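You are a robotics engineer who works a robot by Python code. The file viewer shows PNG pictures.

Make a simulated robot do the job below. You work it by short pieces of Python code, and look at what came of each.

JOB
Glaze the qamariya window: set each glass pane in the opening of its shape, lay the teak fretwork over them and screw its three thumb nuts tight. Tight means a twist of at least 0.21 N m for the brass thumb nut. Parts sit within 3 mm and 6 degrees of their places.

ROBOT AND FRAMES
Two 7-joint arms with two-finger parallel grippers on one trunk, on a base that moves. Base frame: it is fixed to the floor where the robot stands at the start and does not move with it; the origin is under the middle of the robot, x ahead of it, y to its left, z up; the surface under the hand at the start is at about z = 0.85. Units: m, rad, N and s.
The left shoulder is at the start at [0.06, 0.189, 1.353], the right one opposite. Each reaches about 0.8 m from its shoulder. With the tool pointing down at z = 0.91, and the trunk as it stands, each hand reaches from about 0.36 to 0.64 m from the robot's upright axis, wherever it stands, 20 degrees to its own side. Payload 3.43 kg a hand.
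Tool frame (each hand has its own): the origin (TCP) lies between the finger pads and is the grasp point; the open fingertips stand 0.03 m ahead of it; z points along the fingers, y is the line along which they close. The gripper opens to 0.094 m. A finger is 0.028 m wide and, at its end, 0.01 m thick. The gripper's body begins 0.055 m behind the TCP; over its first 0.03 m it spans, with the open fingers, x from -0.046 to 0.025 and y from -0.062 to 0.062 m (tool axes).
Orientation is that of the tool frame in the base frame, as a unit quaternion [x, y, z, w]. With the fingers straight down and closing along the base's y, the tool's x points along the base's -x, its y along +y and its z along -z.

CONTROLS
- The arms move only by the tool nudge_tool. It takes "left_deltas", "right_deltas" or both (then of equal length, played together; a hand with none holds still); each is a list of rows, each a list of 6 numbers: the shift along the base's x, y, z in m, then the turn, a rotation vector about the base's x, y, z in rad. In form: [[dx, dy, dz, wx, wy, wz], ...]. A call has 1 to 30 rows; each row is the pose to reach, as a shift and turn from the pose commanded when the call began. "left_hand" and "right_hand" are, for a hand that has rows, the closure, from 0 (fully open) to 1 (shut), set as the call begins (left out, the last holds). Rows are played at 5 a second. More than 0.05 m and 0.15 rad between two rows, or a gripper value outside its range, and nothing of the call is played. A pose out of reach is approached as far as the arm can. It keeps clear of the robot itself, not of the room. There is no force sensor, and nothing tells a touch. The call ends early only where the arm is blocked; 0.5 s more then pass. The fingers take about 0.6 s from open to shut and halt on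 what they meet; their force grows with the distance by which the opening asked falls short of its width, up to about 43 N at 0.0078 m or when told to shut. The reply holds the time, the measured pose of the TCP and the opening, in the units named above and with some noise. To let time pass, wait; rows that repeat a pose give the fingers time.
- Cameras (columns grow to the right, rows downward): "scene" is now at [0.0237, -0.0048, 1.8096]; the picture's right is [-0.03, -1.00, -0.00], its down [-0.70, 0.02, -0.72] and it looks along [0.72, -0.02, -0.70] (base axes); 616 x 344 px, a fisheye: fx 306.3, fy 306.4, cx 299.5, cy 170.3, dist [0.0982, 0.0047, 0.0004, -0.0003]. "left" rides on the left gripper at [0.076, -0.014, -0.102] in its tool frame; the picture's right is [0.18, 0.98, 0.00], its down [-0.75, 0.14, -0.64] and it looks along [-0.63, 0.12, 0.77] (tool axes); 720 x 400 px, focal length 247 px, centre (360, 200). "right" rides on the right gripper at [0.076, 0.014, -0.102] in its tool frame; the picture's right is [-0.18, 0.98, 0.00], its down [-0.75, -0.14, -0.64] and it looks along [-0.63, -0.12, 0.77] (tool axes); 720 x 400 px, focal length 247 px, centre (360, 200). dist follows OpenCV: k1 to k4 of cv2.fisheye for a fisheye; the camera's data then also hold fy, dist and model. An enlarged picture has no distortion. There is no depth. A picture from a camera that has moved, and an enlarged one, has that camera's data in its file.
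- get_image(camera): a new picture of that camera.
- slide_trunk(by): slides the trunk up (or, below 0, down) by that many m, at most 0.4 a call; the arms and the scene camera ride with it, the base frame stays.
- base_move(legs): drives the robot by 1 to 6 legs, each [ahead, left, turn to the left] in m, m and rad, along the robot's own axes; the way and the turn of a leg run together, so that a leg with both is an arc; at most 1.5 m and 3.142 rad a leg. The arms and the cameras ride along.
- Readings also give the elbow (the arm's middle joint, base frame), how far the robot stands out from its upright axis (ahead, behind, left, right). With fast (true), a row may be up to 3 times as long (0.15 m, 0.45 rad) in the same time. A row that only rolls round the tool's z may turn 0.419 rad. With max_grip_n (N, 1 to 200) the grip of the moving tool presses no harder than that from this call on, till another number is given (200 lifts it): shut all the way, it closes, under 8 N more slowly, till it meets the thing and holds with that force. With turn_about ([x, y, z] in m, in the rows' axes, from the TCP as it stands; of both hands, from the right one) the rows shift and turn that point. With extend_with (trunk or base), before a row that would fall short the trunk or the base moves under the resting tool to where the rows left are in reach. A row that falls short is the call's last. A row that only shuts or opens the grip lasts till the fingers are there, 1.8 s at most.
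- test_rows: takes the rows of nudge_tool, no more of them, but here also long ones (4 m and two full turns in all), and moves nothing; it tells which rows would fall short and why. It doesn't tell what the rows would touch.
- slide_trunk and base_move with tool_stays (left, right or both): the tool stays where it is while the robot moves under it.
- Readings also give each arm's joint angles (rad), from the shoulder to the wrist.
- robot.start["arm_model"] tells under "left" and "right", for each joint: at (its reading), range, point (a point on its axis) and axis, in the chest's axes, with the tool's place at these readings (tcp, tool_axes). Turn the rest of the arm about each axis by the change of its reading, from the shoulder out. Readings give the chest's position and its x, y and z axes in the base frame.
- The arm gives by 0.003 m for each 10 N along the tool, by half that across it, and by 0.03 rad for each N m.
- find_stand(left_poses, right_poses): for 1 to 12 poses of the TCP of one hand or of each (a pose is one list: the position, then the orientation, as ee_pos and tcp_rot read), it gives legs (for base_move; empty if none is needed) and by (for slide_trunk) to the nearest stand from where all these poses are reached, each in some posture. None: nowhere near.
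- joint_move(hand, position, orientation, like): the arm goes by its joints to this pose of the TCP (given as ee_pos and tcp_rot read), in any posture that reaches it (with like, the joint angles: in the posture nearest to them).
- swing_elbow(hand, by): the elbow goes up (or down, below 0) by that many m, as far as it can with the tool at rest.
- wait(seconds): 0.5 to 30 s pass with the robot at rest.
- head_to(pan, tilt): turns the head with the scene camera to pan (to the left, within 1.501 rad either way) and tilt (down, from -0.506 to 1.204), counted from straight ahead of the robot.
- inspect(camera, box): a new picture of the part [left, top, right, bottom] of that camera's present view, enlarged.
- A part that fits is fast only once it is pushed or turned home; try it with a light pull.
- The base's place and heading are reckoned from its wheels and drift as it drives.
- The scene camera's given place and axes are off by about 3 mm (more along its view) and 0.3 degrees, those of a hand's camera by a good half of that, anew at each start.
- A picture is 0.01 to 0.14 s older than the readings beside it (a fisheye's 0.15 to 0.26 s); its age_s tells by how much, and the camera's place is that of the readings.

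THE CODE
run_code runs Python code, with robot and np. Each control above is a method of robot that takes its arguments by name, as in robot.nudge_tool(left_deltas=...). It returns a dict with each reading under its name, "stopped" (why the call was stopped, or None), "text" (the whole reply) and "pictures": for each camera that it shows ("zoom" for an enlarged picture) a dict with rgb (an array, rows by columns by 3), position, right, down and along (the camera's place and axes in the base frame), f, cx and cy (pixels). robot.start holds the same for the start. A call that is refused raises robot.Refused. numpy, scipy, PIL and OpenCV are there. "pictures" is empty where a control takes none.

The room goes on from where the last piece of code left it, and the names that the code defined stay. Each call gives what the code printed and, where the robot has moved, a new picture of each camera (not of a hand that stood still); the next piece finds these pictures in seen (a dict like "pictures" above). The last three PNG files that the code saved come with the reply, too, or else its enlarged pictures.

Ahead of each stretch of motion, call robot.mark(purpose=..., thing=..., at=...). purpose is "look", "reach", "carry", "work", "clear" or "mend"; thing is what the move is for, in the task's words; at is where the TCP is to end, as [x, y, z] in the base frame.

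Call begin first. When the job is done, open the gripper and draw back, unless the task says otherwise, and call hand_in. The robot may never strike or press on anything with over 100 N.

Request:
begin()

```text
The code runs in /workdir/runs/start0.
clock: 0.0
left_ee_pos: [0.2829, -0.0478, 1.1523]
left_tcp_rot: [0.0, 1.0, 0.0, -0.002]
left_width: 0.0938
left_joint angles: [-0.815, 0.408, 0.293, 2.065, 0.0, 0.375, 0.813]
left_elbow: [0.1931, 0.0469, 1.5967]
right_ee_pos: [0.2941, -0.3705, 1.0936]
right_tcp_rot: [0.0, 1.0, 0.0, -0.001]
right_width: 0.0941
right_joint angles: [0.66, 0.408, 0.559, 2.002, -0.002, 0.175, -0.658]
right_elbow: [0.2289, -0.3185, 1.5611]
trunk travel left (down, up): [-0.925, 0.065]
robot x, y, heading: [0.0002, -0.0003, -0.005]
stands out: [0.346, 0.23, 0.28, 0.433]
chest position: [0.001, -0.0013, 1.3536]
chest axes: [[1.0, 0.0, -0.001], [0.0, 1.0, 0.0013], [0.001, -0.0013, 1.0]]
head pan, tilt: [-0.03, 0.771]
at 0 s; pictures: scene, right, left
```

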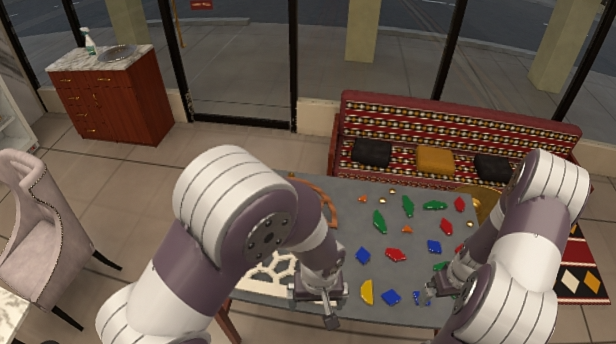

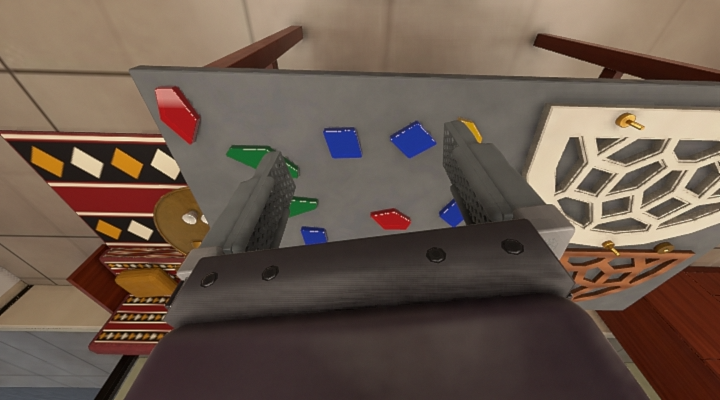

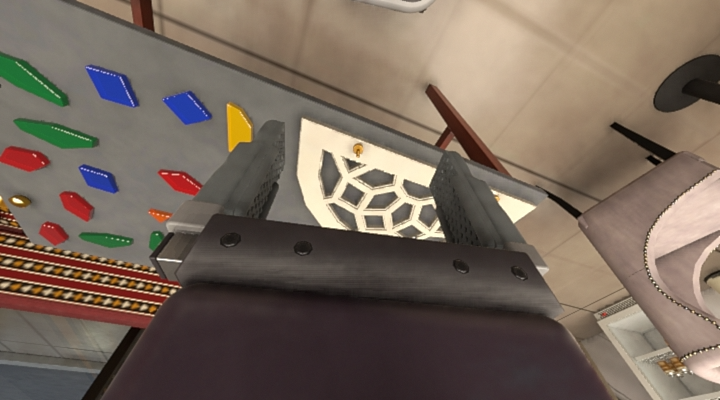

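```python
print(robot.start.keys())
print(robot.start['arm_model'])
from PIL import Image
import cv2
def save(rgb,name,s=1):
    im=Image.fromarray(rgb)
    if s!=1: im=im.resize((int(im.width*s),int(im.height*s)),Image.LANCZOS)
    im.save(name)
for k,v in robot.start['pictures'].items():
    print(k,{a:b for a,b in v.items() if a!='rgb'})
r=robot.inspect(camera='scene',box=[330,170,490,330])
print({a:b for a,b in r['pictures']['zoom'].items() if a!='rgb'}, r['pictures']['zoom']['rgb'].shape)
r2=robot.inspect(camera='scene',box=[210,160,370,330])
r3=robot.inspect(camera='right',box=[500,60,720,330])
```

```text
dict_keys(['stopped', 'text', 'clock', 'left_ee_pos', 'left_tcp_rot', 'left_width', 'left_joint angles', 'left_elbow', 'right_ee_pos', 'right_tcp_rot', 'right_width', 'right_joint angles', 'right_elbow', 'trunk travel left (down, up)', 'robot x, y, heading', 'stands out', 'chest position', 'chest axes', 'head pan, tilt', 'pictures', 'arm_model'])
{'left': {'at': [-0.81455, 0.40893, 0.29269, 2.0649, 0.0007, 0.3749, 0.81367], 'range': [[-2.25147, 2.25147], [-0.31416, 2.70526], [-0.45379, 1.65806], [0.03491, 2.56563], [-2.86234, 2.86234], [-2.00713, 0.95993], [-3.00197, 3.00197]], 'point': [[0.0587, 0.1905, -0.0998], [0.0586, 0.1906, 0.0002], [0.1018, 0.1449, 0.146], [0.1902, 0.0513, 0.2451], [0.2342, 0.0046, 0.1774], [0.2806, -0.0446, 0.0064], [0.2807, -0.0448, -0.0636]], 'axis': [[-0.001, 0.0013, 1.0], [0.7274, 0.6862, -0.0002], [0.7274, 0.6862, -0.0002], [0.7274, 0.6862, -0.0002], [-0.2524, 0.2678, 0.9298], [0.7269, 0.6867, -0.0005], [-0.001, 0.0018, 1.0]], 'slides': [False, False, False, False, False, False, False], 'tcp': [0.2808, -0.045, -0.1986], 'tool_axes': [[-1.0, 0.0001, -0.001], [0.0001, 1.0, -0.0018], [0.001, -0.0018, -1.0]]}, 'right': {'at': [0.65904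, 0.40823, 0.55798, 2.00119, -0.00157, 0.17418, -0.65747], 'range': [[-2.25147, 2.25147], [-0.31416, 2.70526], [-0.45379, 1.65806], [0.03491, 2.56563], [-2.86234, 2.86234], [-2.00713, 0.95993], [-3.00197, 3.00197]], 'point': [[0.0587, -0.1872, -0.0993], [0.0586, -0.187, 0.0007], [0.1083, -0.2254, 0.1465], [0.2271, -0.3174, 0.2085], [0.2661, -0.3476, 0.1293], [0.2914, -0.3674, -0.0518], [0.2915, -0.3675, -0.1218]], 'axis': [[0.001, -0.0013, -1.0], [0.6123, 0.7906, -0.0004], [0.6123, 0.7906, -0.0004], [0.6123, 0.7906, -0.0004], [0.138, -0.1074, -0.9846], [0.611, 0.7916, -0.0007], [0.0009, -0.0016, -1.0]], 'slides': [False, False, False, False, False, False, False], 'tcp': [0.2916, -0.3677, -0.2568], 'tool_axes': [[-1.0, 0.0, -0.0009], [0.0, 1.0, -0.0016], [0.0009, -0.0016, -1.0]]}}
scene {'position': array([ 0.0237, -0.0048,  1.8096]), 'right': array([-0.0292, -0.9996, -0.0013]), 'down': array([-0.6981,  0.0213, -0.7157]), 'along': array([ 0.7154, -0.02  , -0.6984]), 'f': 306.3, 'cx': 299.5, 'cy': 170.3, 'fy': 306.4, 'dist': array([ 0.0982,  0.0047,  0.0004, -0.0003]), 'model': 'fisheye', 'age_s': 0.237}
right {'position': array([ 0.2172, -0.3572,  1.1953]), 'right': array([1.834e-01, 9.830e-01, 7.000e-04]), 'down': array([ 0.7554, -0.1414,  0.6399]), 'along': array([ 0.6291, -0.1169, -0.7685]), 'f': 247.0, 'cx': 360.0, 'cy': 200.0, 'age_s': 0.052}
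left {'position': array([ 0.2072, -0.0628,  1.2564]), 'right': array([-1.832e-01,  9.831e-01,  9.000e-04]), 'down': array([0.7545, 0.14  , 0.6411]), 'along': array([ 0.6302,  0.1181, -0.7674]), 'f': 247.0, 'cx': 360.0, 'cy': 200.0, 'age_s': 0.035}
{'position': array([ 0.0237, -0.0048,  1.8096]), 'right': array([-0.0292, -0.9996, -0.0013]), 'down': array([-0.6981,  0.0213, -0.7157]), 'along': array([ 0.7154, -0.02  , -0.6984]), 'f': 966.2, 'cx': -96.4, 'cy': 9.8, 'age_s': 0.237} (616, 616, 3)
at 0 s; pictures: 002_zoom.png, 003_zoom.png, 004_zoom.png
```

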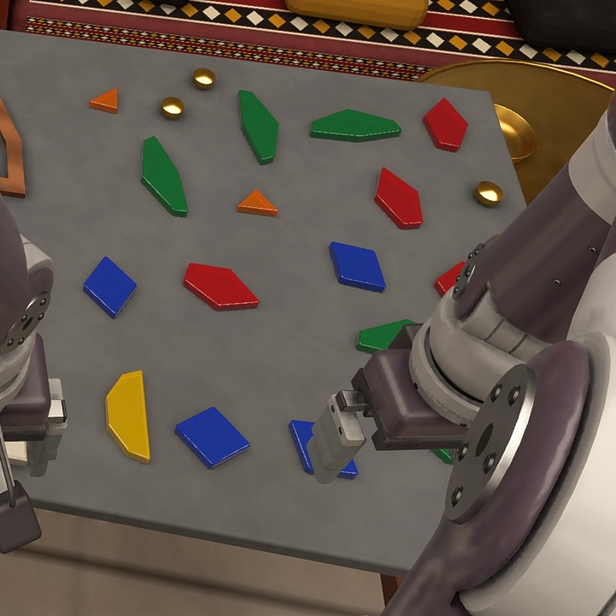

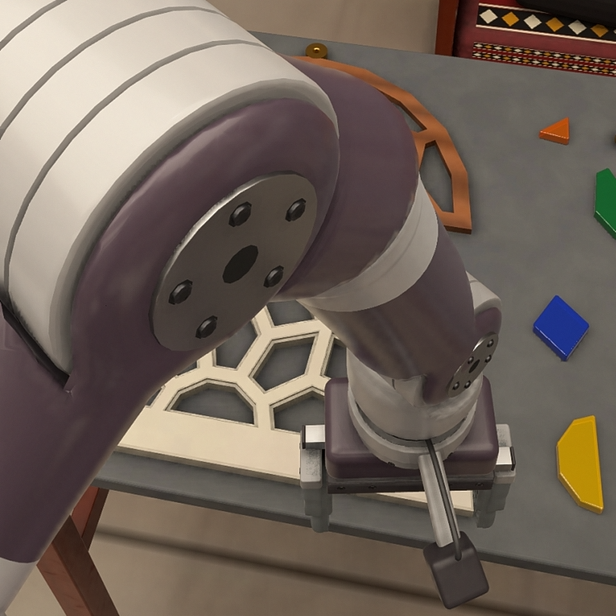

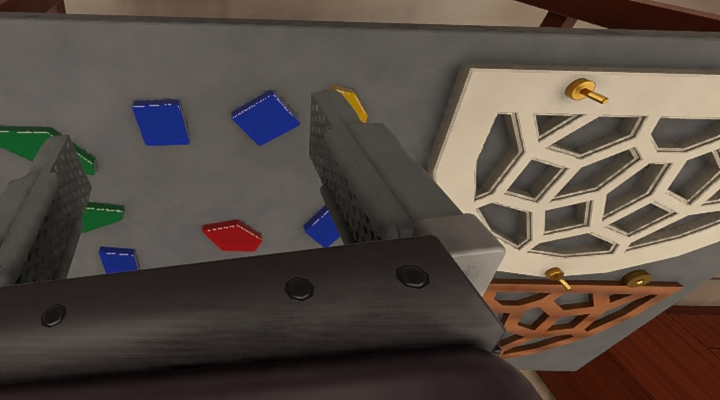

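```python
def proj(c,P):
    P=np.asarray(P,float); d=P-c['position']
    x=d@c['right']; y=d@c['down']; z=d@c['along']
    if c.get('model')=='fisheye':
        r=np.hypot(x,y); th=np.arctan2(r,z); k=c['dist']
        td=th*(1+k[0]*th**2+k[1]*th**4+k[2]*th**6+k[3]*th**8)
        s=td/np.maximum(r,1e-9)
        return np.stack([c['f']*x*s+c['cx'],c['fy']*y*s+c['cy']],-1)
    z=np.where(z>1e-3,z,1e-3)
    return np.stack([c['f']*x/z+c['cx'],c.get('fy',c['f'])*y/z+c['cy']],-1)
def ray(c,uv):
    uv=np.asarray(uv,float)
    x=(uv[...,0]-c['cx'])/c['f']; y=(uv[...,1]-c['cy'])/c.get('fy',c['f'])
    if c.get('model')=='fisheye':
        td=np.hypot(x,y); th=td.copy(); k=c['dist']
        for i in range(20): th=td/(1+k[0]*th**2+k[1]*th**4+k[2]*th**6+k[3]*th**8)
        s=np.tan(th)/np.maximum(td,1e-9); x=x*s;y=y*s
    d=x[...,None]*c['right']+y[...,None]*c['down']+c['along']
    return d/np.linalg.norm(d,axis=-1,keepdims=True)
def unproj(c,uv,z):
    d=ray(c,uv); t=(z-c['position'][2])/d[...,2]
    return c['position']+d*t[...,None]
def tri(obs):
    A=np.zeros((3,3));b=np.zeros(3)
    for c,uv in obs:
        d=ray(c,np.array(uv,float)); M=np.eye(3)-np.outer(d,d); A+=M;b+=M@c['position']
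    P=np.linalg.solve(A,b)
    return P,[float(np.linalg.norm(np.cross(P-c['position'],ray(c,np.array(uv,float))))) for c,uv in obs]
def ortho(c,x0,x1,y0,y1,z,res=0.001,grid=None):
    # picture: up=+x, left=+y
    xs=np.arange(x1,x0,-res); ys=np.arange(y1,y0,-res)
    X,Y=np.meshgrid(xs,ys,indexing='ij')
    uv=proj(c,np.stack([X,Y,np.full_like(X,z)],-1)).astype(np.float32)
    im=cv2.remap(np.ascontiguousarray(c['rgb']),uv[...,0],uv[...,1],cv2.INTER_CUBIC)
    if grid: im=drawgrid(im,x0,x1,y0,y1,res,grid)
    return im
def drawgrid(im,x0,x1,y0,y1,res,grid):
    im=im.copy(); ov=im.copy()
    for x in np.arange(np.ceil(x0/grid)*grid,x1,grid):
        r=int(round((x1-x)/res)); cv2.line(ov,(0,r),(im.shape[1],r),(255,255,255),1)
    for y in np.arange(np.ceil(y0/grid)*grid,y1,grid):
        r=int(round((y1-y)/res)); cv2.line(ov,(r,0),(r,im.shape[0]),(255,255,255),1)
    im=cv2.addWeighted(im,0.75,ov,0.25,0)
    for x in np.arange(np.ceil(x0/grid)*grid,x1,grid):
        r=int(round((x1-x)/res)); cv2.putText(im,'%.2f'%x,(2,r-2),0,0.4,(255,255,0),1)
    for y in np.arange(np.ceil(y0/grid)*grid,y1,grid):
        r=int(round((y1-y)/res)); cv2.putText(im,'%.2f'%y,(r+2,12),0,0.4,(255,255,0),1)
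    return im
Z1=r['pictures']['zoom'];Z2=r2['pictures']['zoom'];Z3=r3['pictures']['zoom']
S0=robot.start['pictures']
a=ortho(Z1,0.25,0.95,-0.65,0.35,0.85)
b=ortho(Z2,0.25,0.95,-0.65,0.35,0.85)
m=np.where((a.sum(-1)>0)[...,None],a,b)
save(drawgrid(m,0.25,0.95,-0.65,0.35,0.001,0.05),'o1.png')
save(ortho(S0['right'],0.25,0.95,-0.65,0.35,0.85,grid=0.05),'o2.png')
save(ortho(S0['left'],0.25,0.95,-0.65,0.35,0.85,grid=0.05),'o3.png')
```

```text
at 0 s; pictures: o1.png, o2.png, o3.png
```

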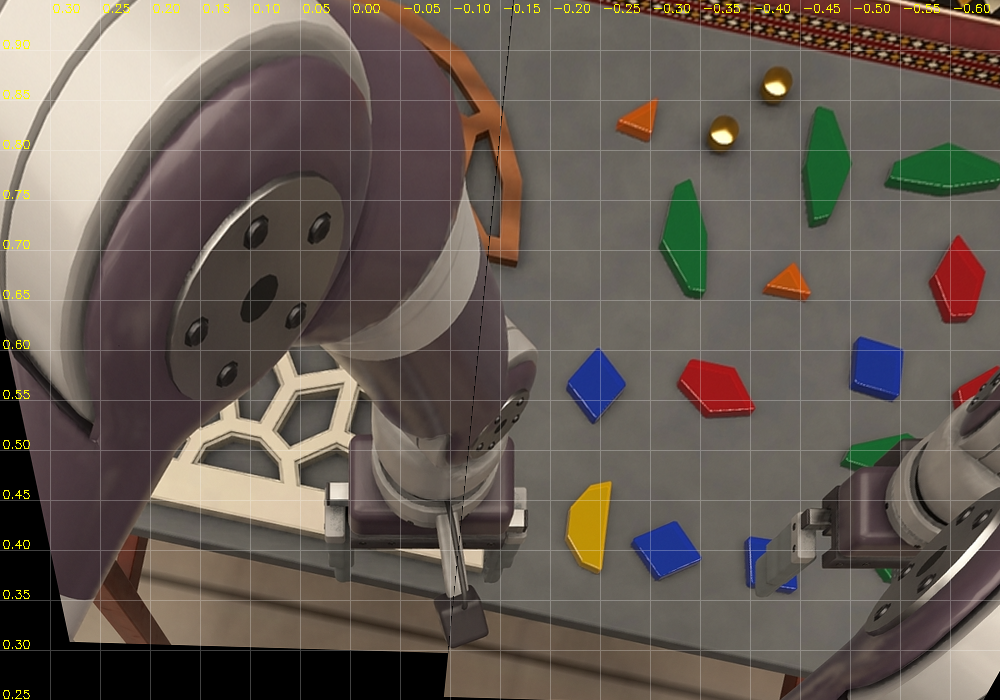

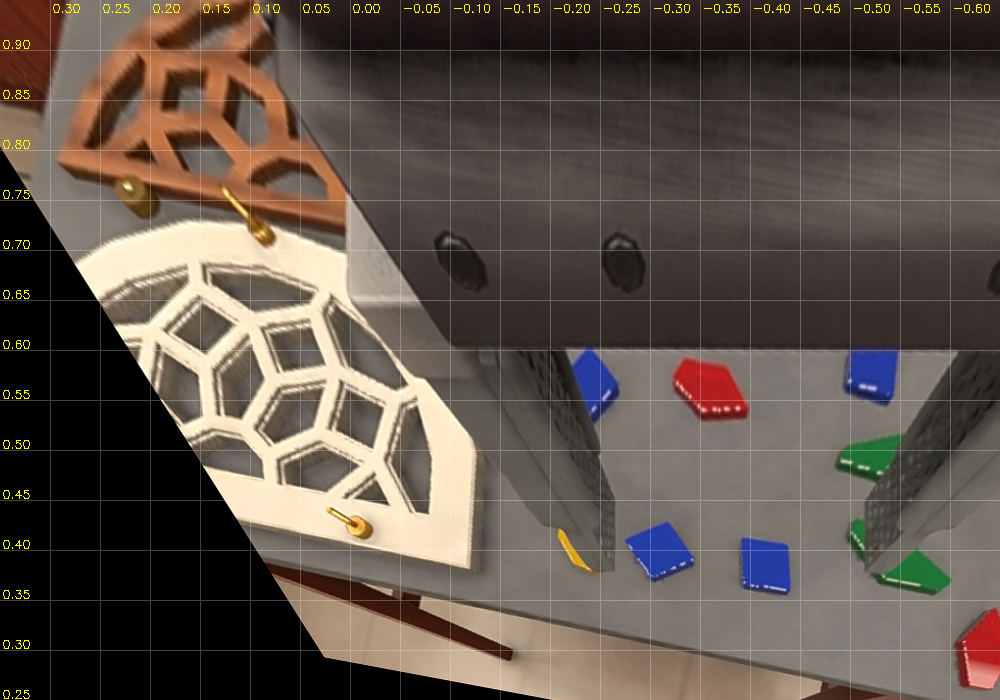

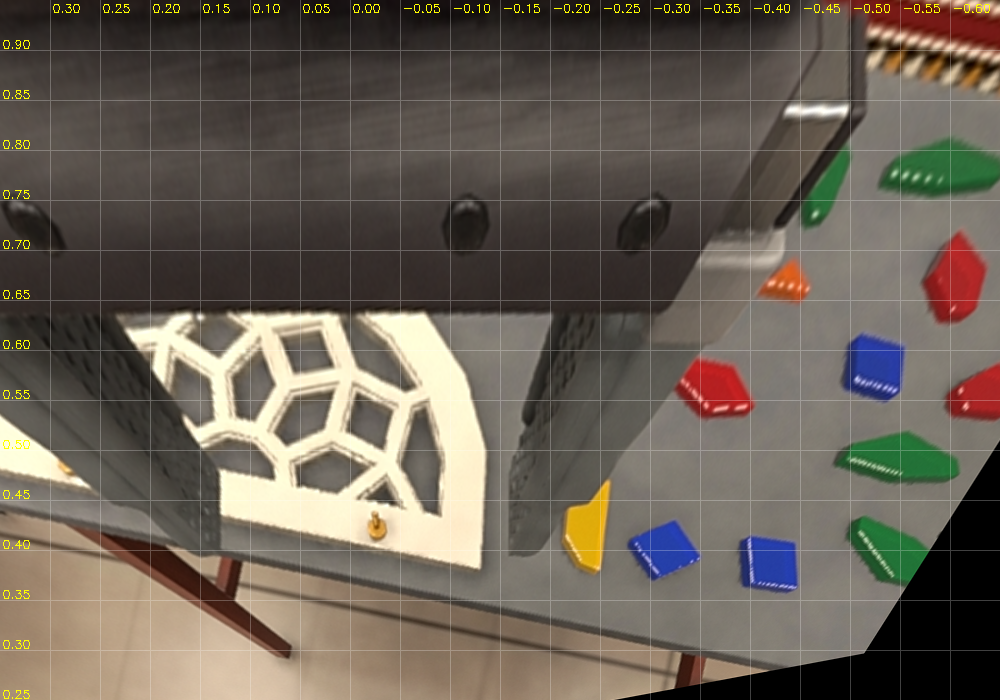

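```python
save(ortho(S0['left'],-0.3,1.3,-1.0,1.0,0.0,res=0.002,grid=0.1),'o1.png')
save(ortho(S0['right'],-0.3,1.3,-1.0,1.0,0.0,res=0.002,grid=0.1),'o2.png')
save(ortho(S0['scene'],0.0,2.5,-1.5,1.5,0.0,res=0.003,grid=0.25),'o3.png')
D=[0,1,0,0]
for name,lp,rp in [('nutfar',None,[[0.86,-0.425,0.88]+D]),('orange',None,[[0.83,-0.29,0.88]+D]),('fret',[[0.85,0.05,0.88]+D],None),('green',None,[[0.78,-0.6,0.88]+D]),('both',None,[[0.78,-0.6,0.88]+D,[0.52,0.25,0.9]+D])]:
    kw={}
    if lp: kw['left_poses']=lp
    if rp: kw['right_poses']=rp
    try:
        print(name,robot.find_stand(**kw)['text'])
    except Exception as e: print(name,e)
```

```text
nutfar legs: [[0.375, -0.15, 0.0]]
by: -0.1
orange legs: [[0.375, -0.075, 0.0]]
by: 0.0
fret legs: [[0.375, 0.0, 0.0]]
by: -0.1
green legs: [[0.375, -0.225, 0.0]]
by: 0.0
both legs: [[0.3, -0.15, 0.0], [0.0, 0.0, 0.524]]
by: -0.1
at 0 s; pictures: scene, o1.png, o2.png, o3.png
```

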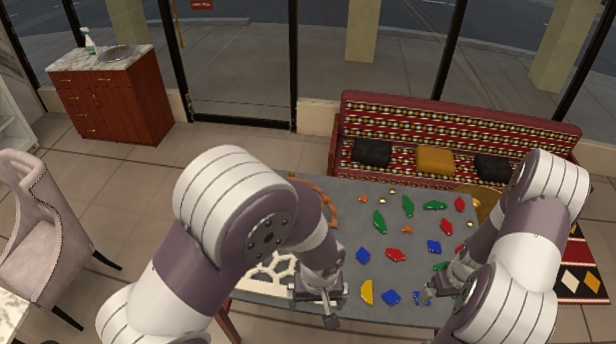

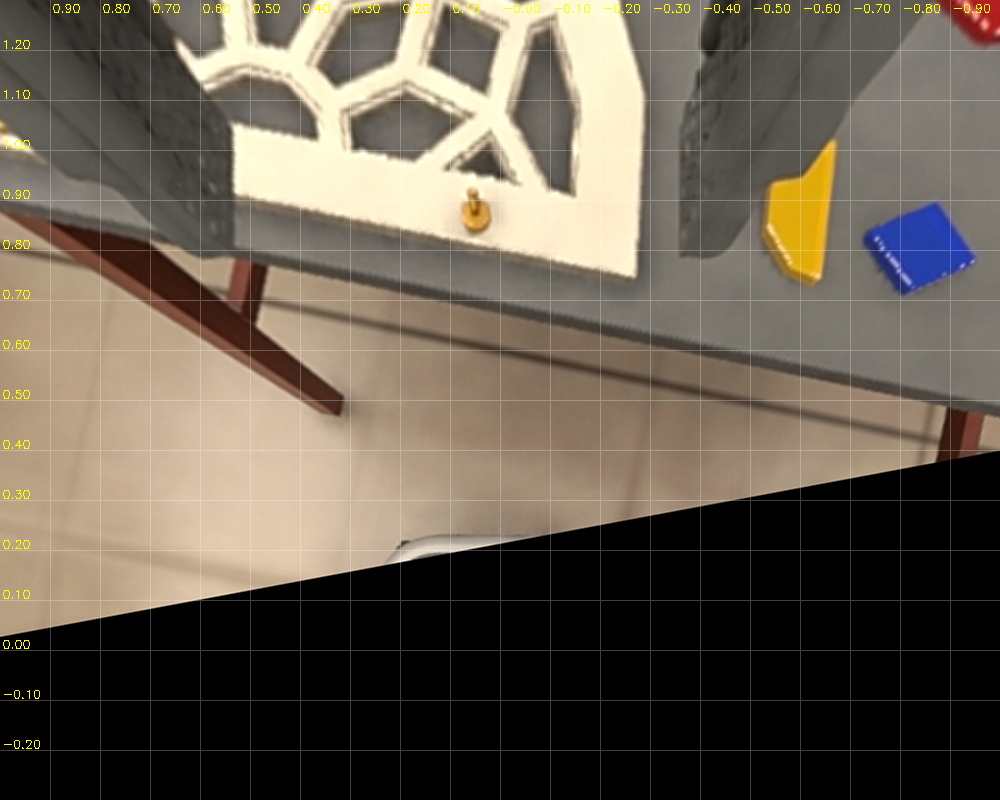

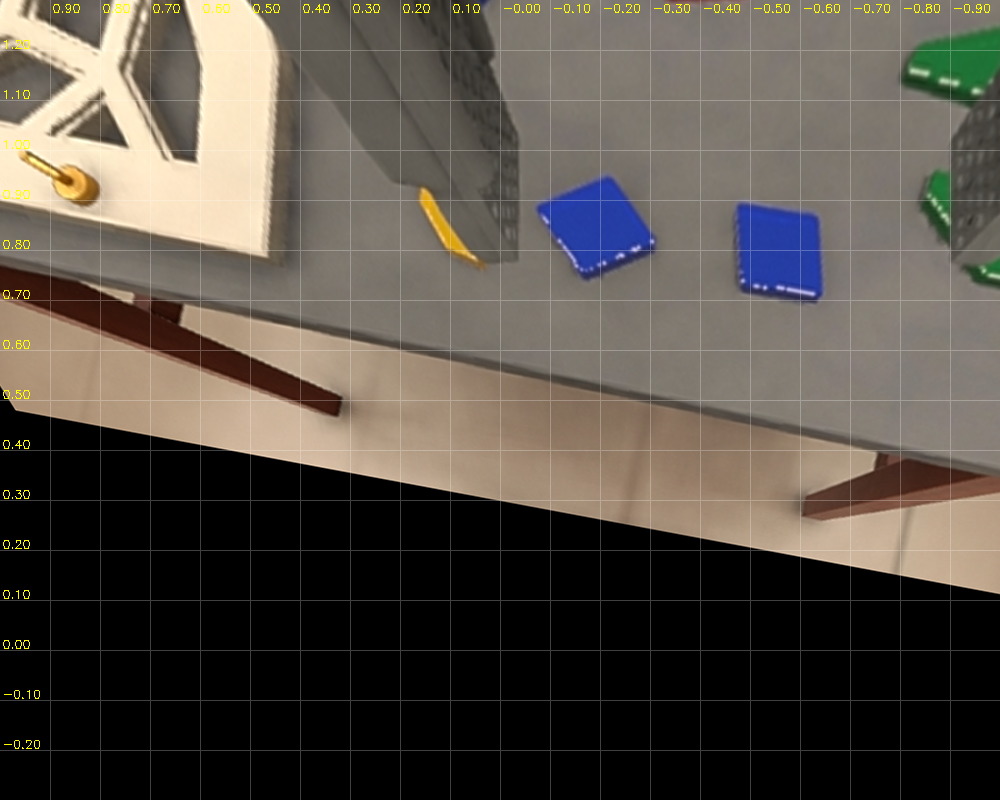

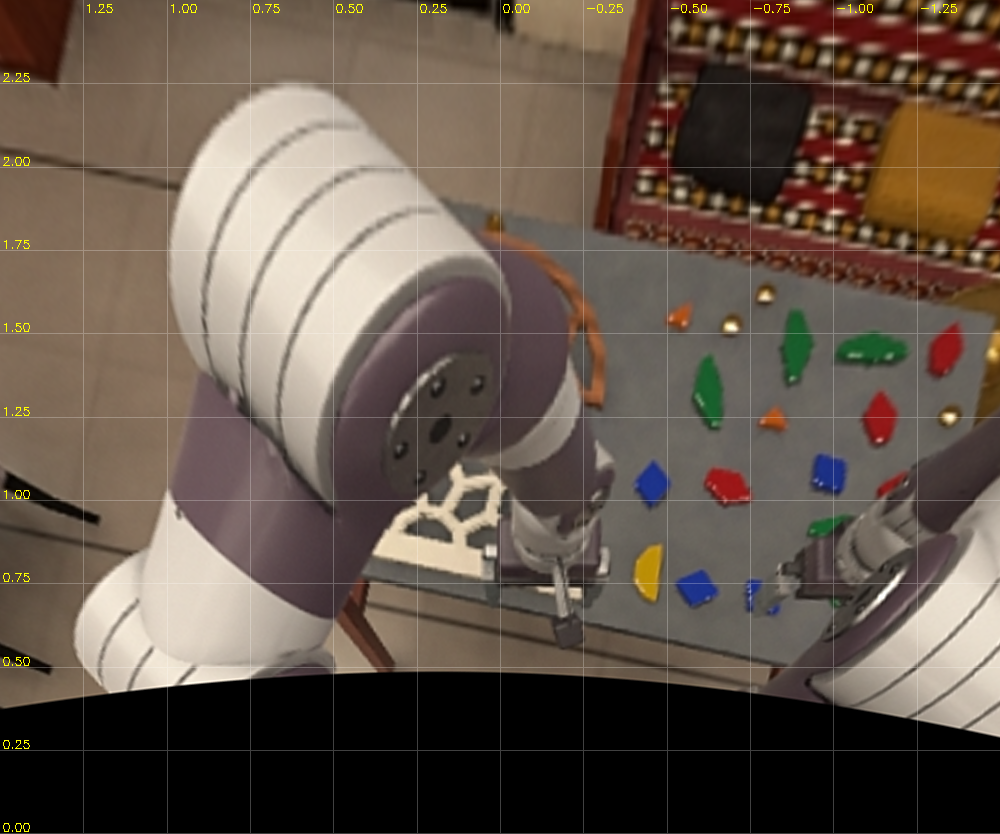

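```python
for x in [0.7,0.8,0.9,0.95,1.0,1.05,1.1,1.2,1.3]:
    try:
        print(x,robot.find_stand(right_poses=[[x,-0.3,0.88]+D])['text'].replace('\n',' '))
    except Exception as e: print(x,e)
from scipy.spatial.transform import Rotation as Rot
AM=robot.start['arm_model']
def fk(side,q):
    m=AM[side]; R=np.eye(3); t=np.zeros(3); pts=[]
    for i in range(7):
        p=np.array(m['point'][i]); a=np.array(m['axis'][i]); a=a/np.linalg.norm(a)
        pts.append(R@p+t)
        Ri=Rot.from_rotvec(a*(q[i]-m['at'][i])).as_matrix()
        t=t+R@(p-Ri@p); R=R@Ri
    return R@np.array(m['tcp'])+t, R@np.array(m['tool_axes']).T, np.array(pts)
for dx in [0.2,0.25,0.28,0.3,0.5,0.53,0.55]:
    t=robot.test_rows(right_deltas=[[0.06+dx-0.2941,-0.189+0.3705,0.88-1.0936,0,0,0]])
    print(dx,t['text'])
```

```text
0.7 legs: [[0.225, 0.0, 0.0]] by: -0.1
0.8 legs: [[0.3, -0.075, 0.0]] by: -0.1
0.9 legs: [[0.375, -0.075, 0.0]] by: -0.2
0.95 legs: [[0.375, 0.0, 0.0], [0.0, 0.0, 0.262]] by: -0.2
1.0 legs: [[0.375, 0.0, 0.0], [0.0, 0.0, 0.262]] by: -0.2
1.05 legs: [[1.125, -0.6, 0.0], [0.0, 0.0, 1.047]] by: -0.1
1.1 legs: [[1.2, 0.375, 0.0], [0.0, 0.0, -0.262]] by: -0.2
1.2 legs: [[1.2, 0.375, 0.0], [0.0, 0.0, -0.262]] by: -0.2
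1.3 legs: [[1.2, -0.525, 0.0], [0.0, 0.0, 0.524]] by: 0.0
0.2 every row is in reach
0.25 every row is in reach
0.28 every row is in reach
0.3 every row is in reach
0.5 every row is in reach
0.53 every row is in reach
0.55 right hand would fall short: row 1 (row 1: joint 6 at its end (1 is at the shoulder); short by 0.019 m and 0.0 rad; the last pose is in reach with the trunk moved by -0.05 m; with extend_with the robot looks for a place from which the rows are in reach)
at 0 s; pictures: scene
```

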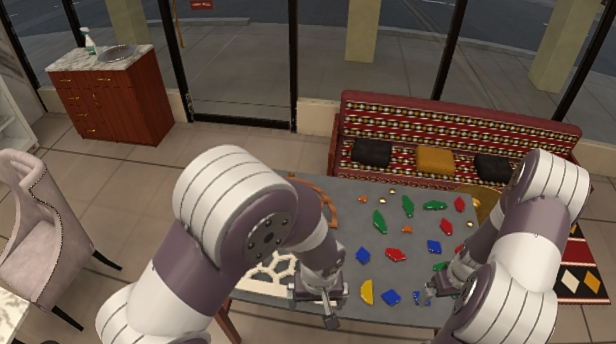

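```python
def zoom(cam,box): 
    return robot.inspect(camera=cam,box=[int(round(b)) for b in box])['pictures']['zoom']
za=zoom('right',[320,105,440,172])
zb=zoom('right',[560,100,680,167])
zc=zoom('left',[300,125,420,192])
print(za['f'],za['rgb'].shape)
```

```text
1474.3 (400, 720, 3)
at 0 s; pictures: 028_zoom.png, 029_zoom.png, 030_zoom.png
```

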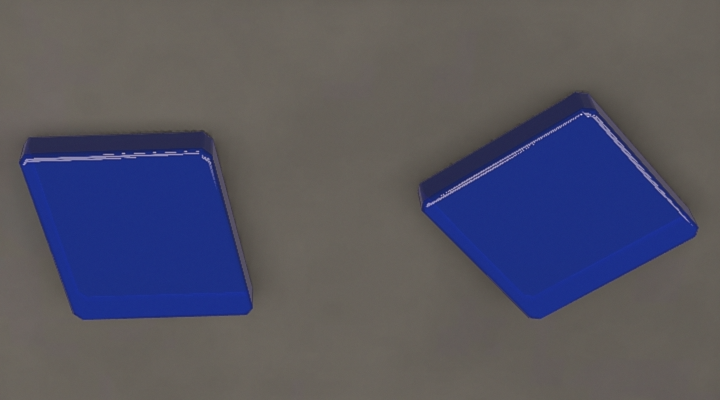

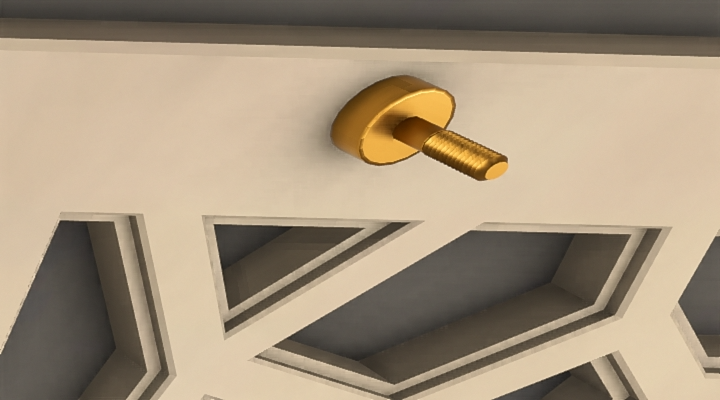

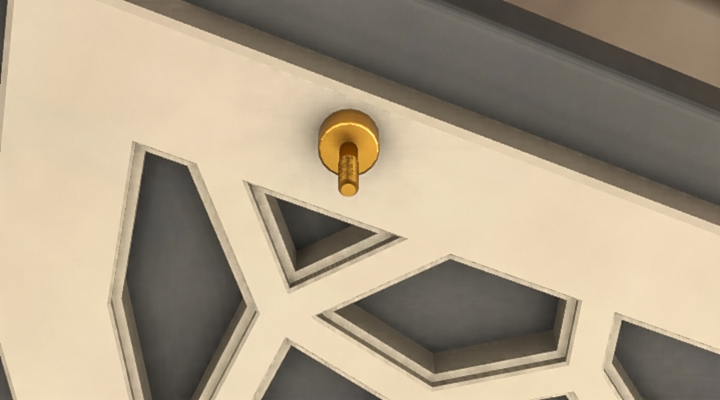

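```python
zd=zoom('scene',[355,180,405,210])
ze=zoom('right',[590,225,710,292])
zf=zoom('left',[0,170,100,226])
print(zd['f'],zd['rgb'].shape)
```

```text
2297.9 (616, 616, 3)
at 0 s; pictures: 031_zoom.png, 032_zoom.png, 033_zoom.png
```

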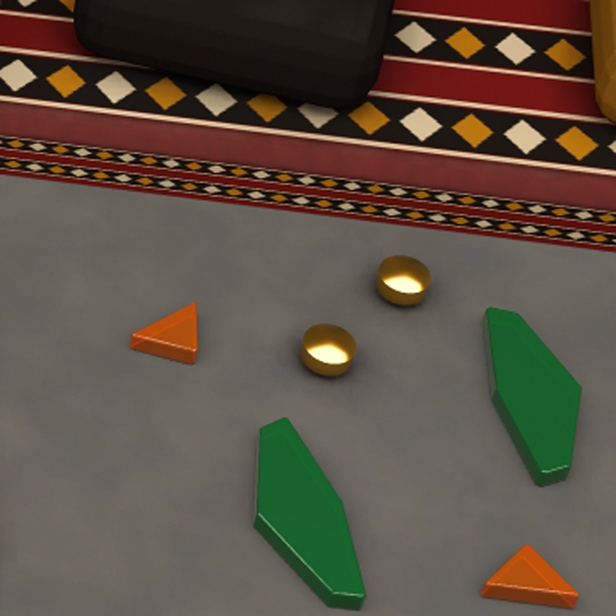

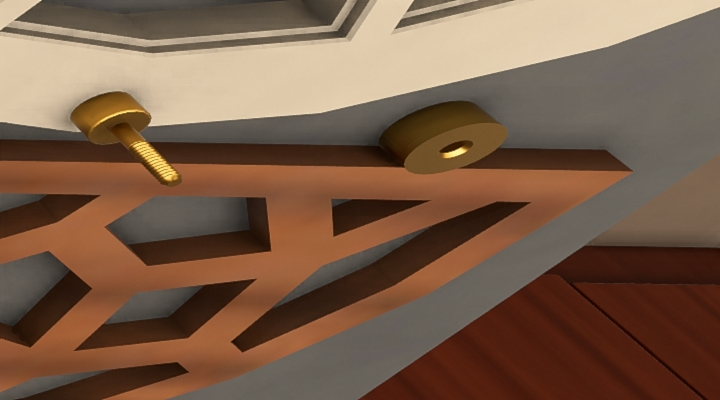

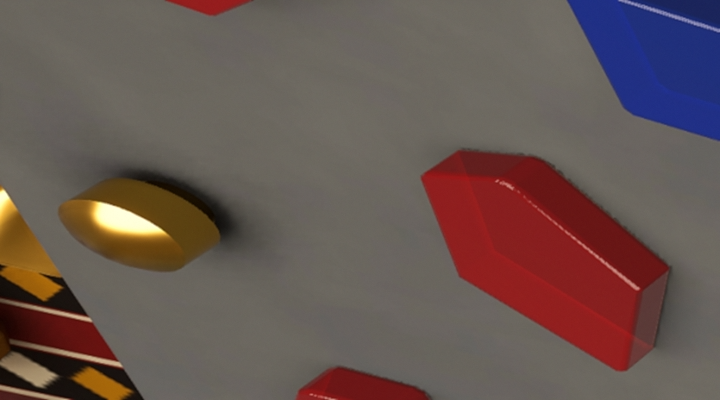

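```python
import re,time
pR=np.array([0.2941,-0.3705,1.0936]); pL=np.array([0.2829,-0.0478,1.1523])
SR=np.array([0.06,-0.189]); SL=np.array([0.06,0.189])
def pol(S,r,a,z): return np.array([S[0]+r*np.cos(a),S[1]+r*np.sin(a),z])
t0=time.time()
for adeg in [-120,-90,-60,-30,0,20,40,55,70,85]:
    a=np.radians(adeg); a0=np.radians(-38)
    yaw=a*0.8
    Lp=list(pol(SL,0.33,np.radians(80),1.15)-pL)+[0,0,1.0]
    L=[list(pol(SL,0.33,np.radians(15),1.15)-pL)+[0,0,0.5],Lp]
    Rr=[[0]*6,[0]*6]
    for s in [0.33,0.66,1]:
        Rr.append(list(pol(SR,0.45,a0+(a-a0)*s,1.0)-pR)+[0,0,yaw*s])
    Rr.append(list(pol(SR,0.45,a,0.90)-pR)+[0,0,yaw])
    rs=np.arange(0.42,0.1,-0.02)
    for r_ in rs: Rr.append(list(pol(SR,r_,a,0.90)-pR)+[0,0,yaw])
    while len(L)<len(Rr): L.append(Lp)
    t=robot.test_rows(left_deltas=[[float(x) for x in w] for w in L],right_deltas=[[float(x) for x in w] for w in Rr])['text']
    m=re.search(r'row[s]? (\d+)',t)
    print(adeg, None if not m else (round(rs[int(m.group(1))-7],2) if int(m.group(1))>6 else 'row'+m.group(1)), t[:230])
print(time.time()-t0)
```

```text
-120 None every row is in reach
-90 None every row is in reach
-60 None every row is in reach
-30 None every row is in reach
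0 None every row is in reach
20 None every row is in reach
40 0.14 right hand would fall short: row 21 (row 21: the arm would meet the robot's body; short by 0.005 m and 0.0 rad; no clear posture reaches the last pose from here; it does with the base -0.071 m ahead and 0.071 to the left; it does 
55 0.2 right hand would fall short: row 18, 19, 20, 21, 22 (row 18: the arm would meet the robot's body; short by 0.017 m and 0.0 rad; no clear posture reaches the last pose from here; it does with the base -0.071 m ahead and 0.071 to th
70 row6 right hand would fall short: row 6, 7, 8, 9, 10, 11, 12, 13, 14, 15, 16, 17, 18, 19, 20, 21, 22 (row 6: the arm would meet the robot's body; short by 0.01 m and 0.0 rad; the last pose is in reach with the trunk moved by 0.05 m; wi
85 row5 right hand would fall short: row 5, 6, 7, 8, 9, 10, 11, 12, 13, 14, 15, 16, 17, 18, 19, 20, 21, 22 (row 5: the arm would meet the robot's body; short by 0.116 m and 0.157 rad; no clear posture reaches the last pose from here; it d
10.750762224197388
at 0 s; pictures: scene
```

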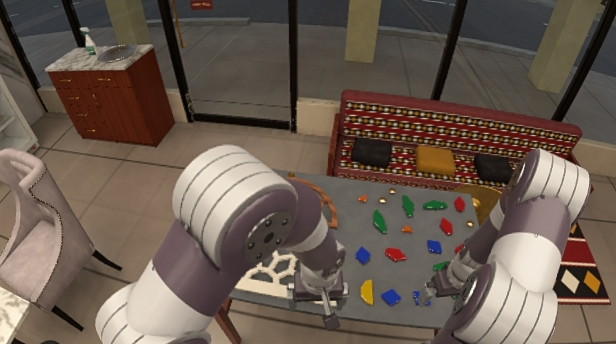

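```python
from scipy.spatial.transform import Slerp
ST={'last':robot.start}
RD=Rot.from_quat([0,1,0,0])
def Ryaw(a): return Rot.from_rotvec([0,0,a])*RD
def pose(side,r=None):
    r=r or ST['last']
    return np.array(r[side+'_ee_pos'],float),Rot.from_quat(r[side+'_tcp_rot'])
def yawof(R):
    y=R.apply([0,1,0]); return np.arctan2(-y[0],y[1])
def rows_from(p0,R0,poses):
    return [[float(x) for x in list(p-p0)+list((R*R0.inv()).as_rotvec())] for p,R in poses]
def brief(r,side='right'):
    p,R=pose(side,r); z=R.apply([0,0,1])
    print('t',r['clock'],side,p.round(4),'yaw %.2f'%np.degrees(yawof(R)),'tilt',np.degrees(z[:2]).round(2),'w',r[side+'_width'],'q',r[side+'_joint angles'],'stopped',r['stopped'])
g=robot.get_image(camera='scene'); print(g.keys()); print(g['text'])
p0,R0=pose('left')
a0=np.arctan2(p0[1]-SL[1],p0[0]-SL[0]); r0=np.hypot(*(p0[:2]-SL))
n=6
ps=[(pol(SL,r0,a0+(np.radians(-8)-a0)*s,p0[2]),Ryaw(0)) for s in np.arange(1,n+1)/n]
robot.mark(purpose='look',thing='qamariya window',at=[float(x) for x in ps[-1][0]])
r=robot.nudge_tool(left_deltas=rows_from(p0,R0,ps)); ST['last']=r
brief(r,'left'); print(r['text']); print(r['pictures'].keys())
```

```text
dict_keys(['stopped', 'text', 'taken', 'pictures'])
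taken
t 2.3 left [0.3815 0.1464 1.153 ] yaw -0.11 tilt [0.23 0.11] w 0.0938 q [-0.133, 0.394, 0.312, 2.061, -0.002, 0.367, 0.133] stopped None
clock: 2.3
left_ee_pos: [0.3815, 0.1464, 1.153]
left_tcp_rot: [0.001, 1.0, 0.001, 0.002]
left_width: 0.0938
left_joint angles: [-0.133, 0.394, 0.312, 2.061, -0.002, 0.367, 0.133]
left_elbow: [0.249, 0.1669, 1.5974]
right_ee_pos: [0.2943, -0.3701, 1.0937]
right_tcp_rot: [0.0, 1.0, 0.0, -0.001]
right_width: 0.0941
right_joint angles: [0.661, 0.41, 0.557, 2.0, 0.002, 0.176, -0.663]
right_elbow: [0.2272, -0.3195, 1.5608]
left joints allow a turn about the tool's z of: [3.142, -2.793]
trunk travel left (down, up): [-0.925, 0.065]
robot x, y, heading: [0.0002, -0.0003, -0.005]
stands out: [0.427, 0.23, 0.262, 0.432]
chest position: [0.0006, -0.0003, 1.3523]
chest axes: [[1.0, 0.0001, -0.0014], [-0.0001, 1.0, 0.0006], [0.0014, -0.0006, 1.0]]
head pan, tilt: [-0.03, 0.771]
dict_keys([])
at 2 s; pictures: scene, left
```

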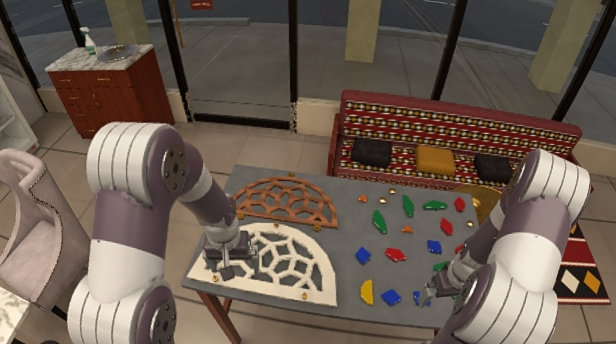

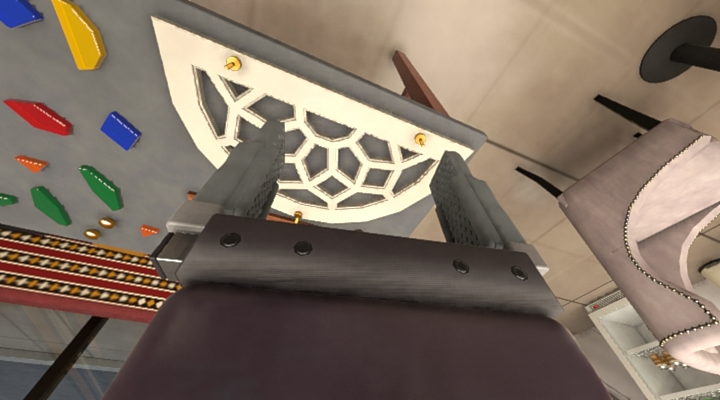

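```python
import pickle,os
def tiles(cam,box,w,h=None,ov=6):
    x0,y0,x1,y1=box
    if h is None: h=w if cam=='scene' else w*400/720
    nx=max(1,int(np.ceil((x1-x0-ov)/(w-ov)))); ny=max(1,int(np.ceil((y1-y0-ov)/(h-ov))))
    out=[]
    for cy in (np.linspace(y0,y1-h,ny) if ny>1 else [(y0+y1-h)/2]):
        for cx in (np.linspace(x0,x1-w,nx) if nx>1 else [(x0+x1-w)/2]):
            out.append(zoom(cam,[cx,cy,cx+w,cy+h]))
    return out
def avgpose(T):
    pos=np.mean([t['position'] for t in T],0)
    M=np.mean([np.stack([t['right'],t['down'],t['along']],1) for t in T],0)
    U,_,Vt=np.linalg.svd(M); M=U@Vt
    return pos,M
def stitch(T,f=None):
    # one big pinhole picture out of enlarged tiles of one standing camera
    pos,M=avgpose(T)
    f=f or np.median([t['f'] for t in T])
    xs=[];ys=[]
    for t in T:
        h,w=t['rgb'].shape[:2]
        xs+=[(0-t['cx'])/t['f'],(w-t['cx'])/t['f']]; ys+=[(0-t['cy'])/t['f'],(h-t['cy'])/t['f']]
    cx=-min(xs)*f; cy=-min(ys)*f; W=int((max(xs)-min(xs))*f); H=int((max(ys)-min(ys))*f)
    acc=np.zeros((H,W,3),np.float32); ws=np.zeros((H,W),np.float32)
    for t in T:
        h,w=t['rgb'].shape[:2]; s=f/t['f']
        A=np.array([[s,0,cx-s*t['cx']],[0,s,cy-s*t['cy']]])
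        yy,xx=np.mgrid[:h,:w]; wt=np.minimum(np.minimum(xx+1,w-xx),np.minimum(yy+1,h-yy)).astype(np.float32); wt=np.minimum(wt,40)**2
        wi=cv2.warpAffine(wt,A,(W,H))
        acc+=cv2.warpAffine(t['rgb'],A,(W,H),flags=cv2.INTER_LINEAR,borderMode=cv2.BORDER_REPLICATE).astype(np.float32)*wi[...,None]; ws+=wi
    rgb=(acc/np.maximum(ws,1e-6)[...,None]).clip(0,255).astype(np.uint8)
    return dict(rgb=rgb,position=pos,right=M[:,0],down=M[:,1],along=M[:,2],f=f,cx=cx,cy=cy)
t0=time.time()
TL=tiles('left',[20,0,490,245],144)
print(len(TL),time.time()-t0,np.std([t['position'] for t in TL],0),np.std([t['along'] for t in TL],0))
V={}
V['L1']=stitch(TL); V['L1']['cam']='left'
TS=tiles('scene',[180,160,485,330],80)
print(len(TS),time.time()-t0,np.std([t['position'] for t in TS],0),np.std([t['along'] for t in TS],0),[t['f'] for t in TS])
V['S1']=stitch(TS,1600); V['S1']['cam']='scene'
TR=tiles('right',[130,60,720,320],144)
V['R1']=stitch(TR); V['R1']['cam']='right'
for k in V: print(k,V[k]['rgb'].shape,V[k]['f']); save(V[k]['rgb'],k+'.png')
```

```text
16 13.677460670471191 [0.00000000e+00 2.77555756e-17 0.00000000e+00] [2.22044605e-16 1.38777878e-17 1.11022302e-16]
15 42.4992561340332 [6.93889390e-18 8.67361738e-19 2.22044605e-16] [0. 0. 0.] [2199.0, 2297.9, 2297.9, 2164.5, 1939.2, 2131.0, 2216.7, 2209.6, 2095.4, 1848.3, 1961.3, 2064.0, 2051.7, 1939.2, 1740.9]
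L1 (1225, 2350, 3) 1234.8
S1 (1073, 1845, 3) 1600
R1 (1300, 2950, 3) 1234.8
at 2 s; pictures: S1.png
```

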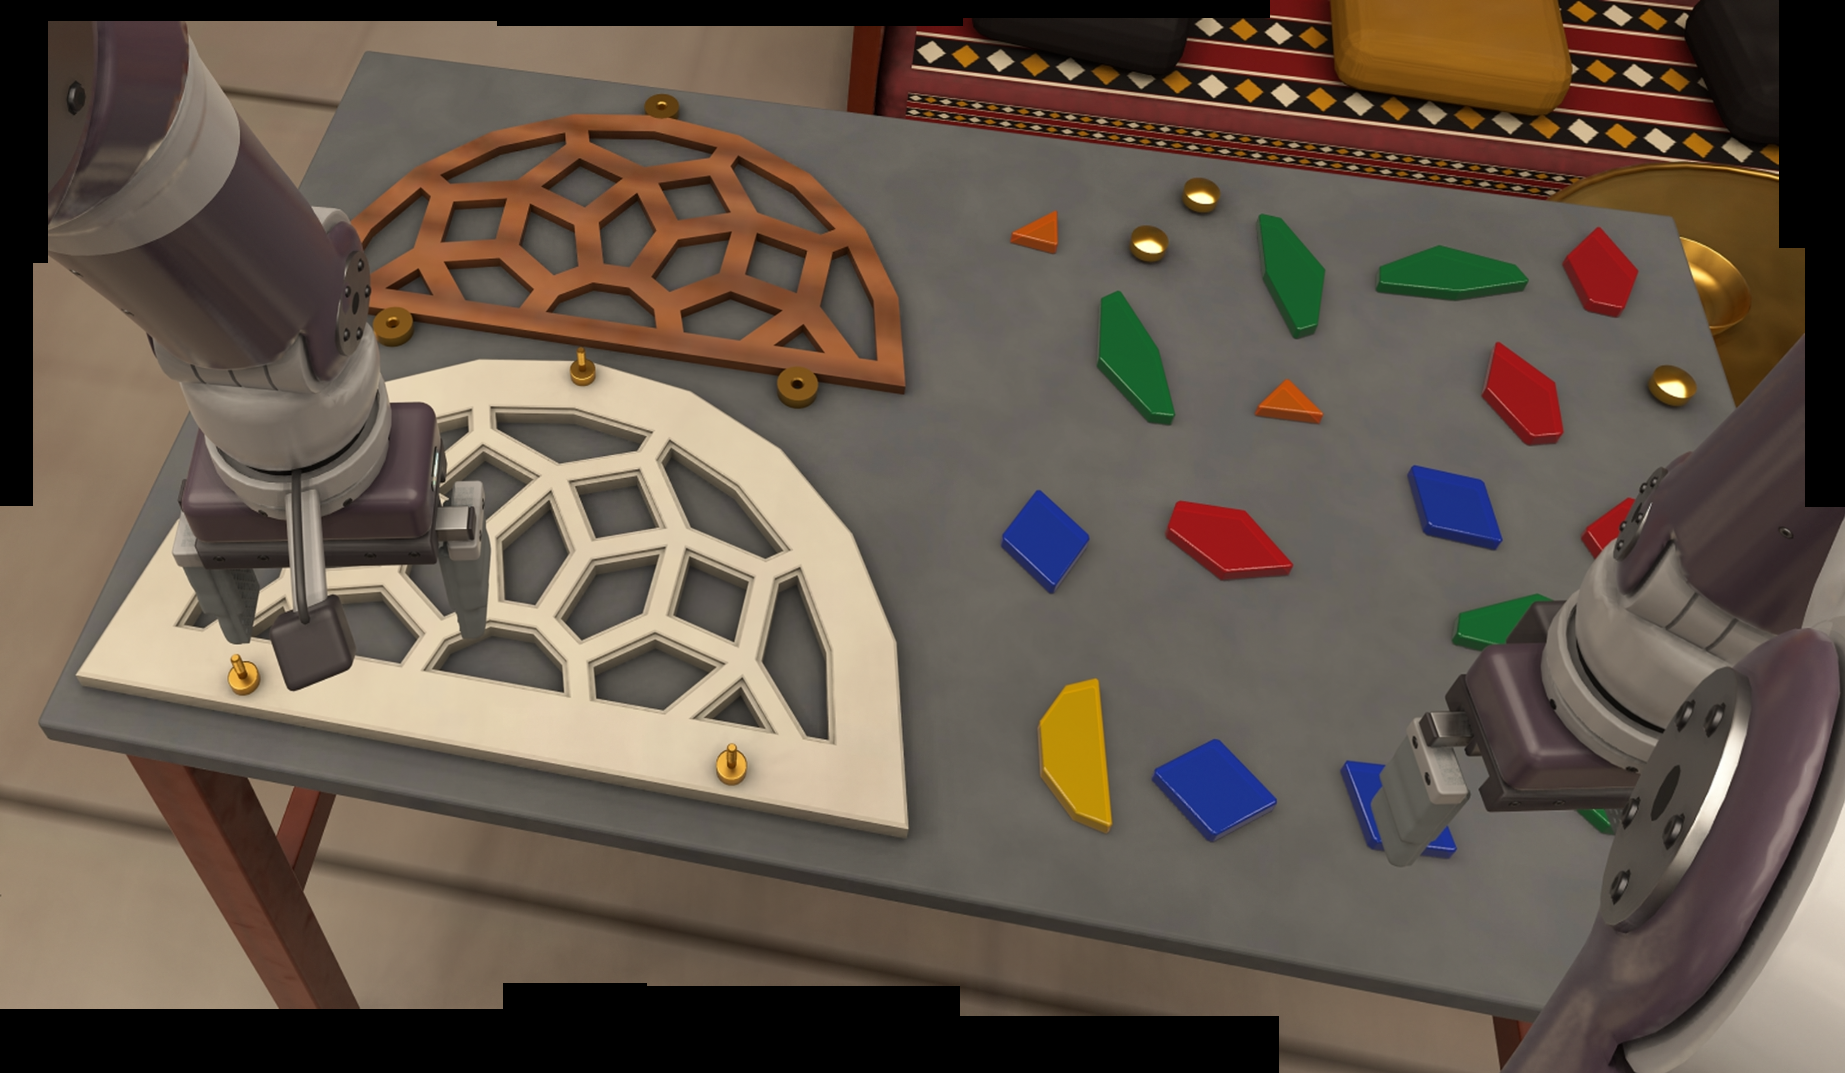

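```python
def crop(c,box,name,s=1,grid=None):
    x0,y0,x1,y1=[int(b) for b in box]
    im=c['rgb'][max(y0,0):y1,max(x0,0):x1]; x0=max(x0,0);y0=max(y0,0)
    im=cv2.resize(im,None,fx=s,fy=s,interpolation=cv2.INTER_CUBIC if s>=1 else cv2.INTER_AREA)
    if grid:
        im=im.copy()
        for x in range((x0//grid+1)*grid,x1,grid):
            X=int((x-x0+.5)*s); cv2.line(im,(X,0),(X,8),(0,255,255),1); cv2.putText(im,str(x),(X+2,18),0,0.4,(0,255,255),1)
        for y in range((y0//grid+1)*grid,y1,grid):
            Y=int((y-y0+.5)*s); cv2.line(im,(0,Y),(8,Y),(0,255,255),1); cv2.putText(im,str(y),(10,Y+4),0,0.4,(0,255,255),1)
    if name: Image.fromarray(im).save(name)
    return im
crop(V['L1'],[600,0,2350,1225],'a.png')
crop(V['R1'],[1850,0,2950,1300],'b.png')
```

```text
at 2 s; pictures: a.png, b.png
```

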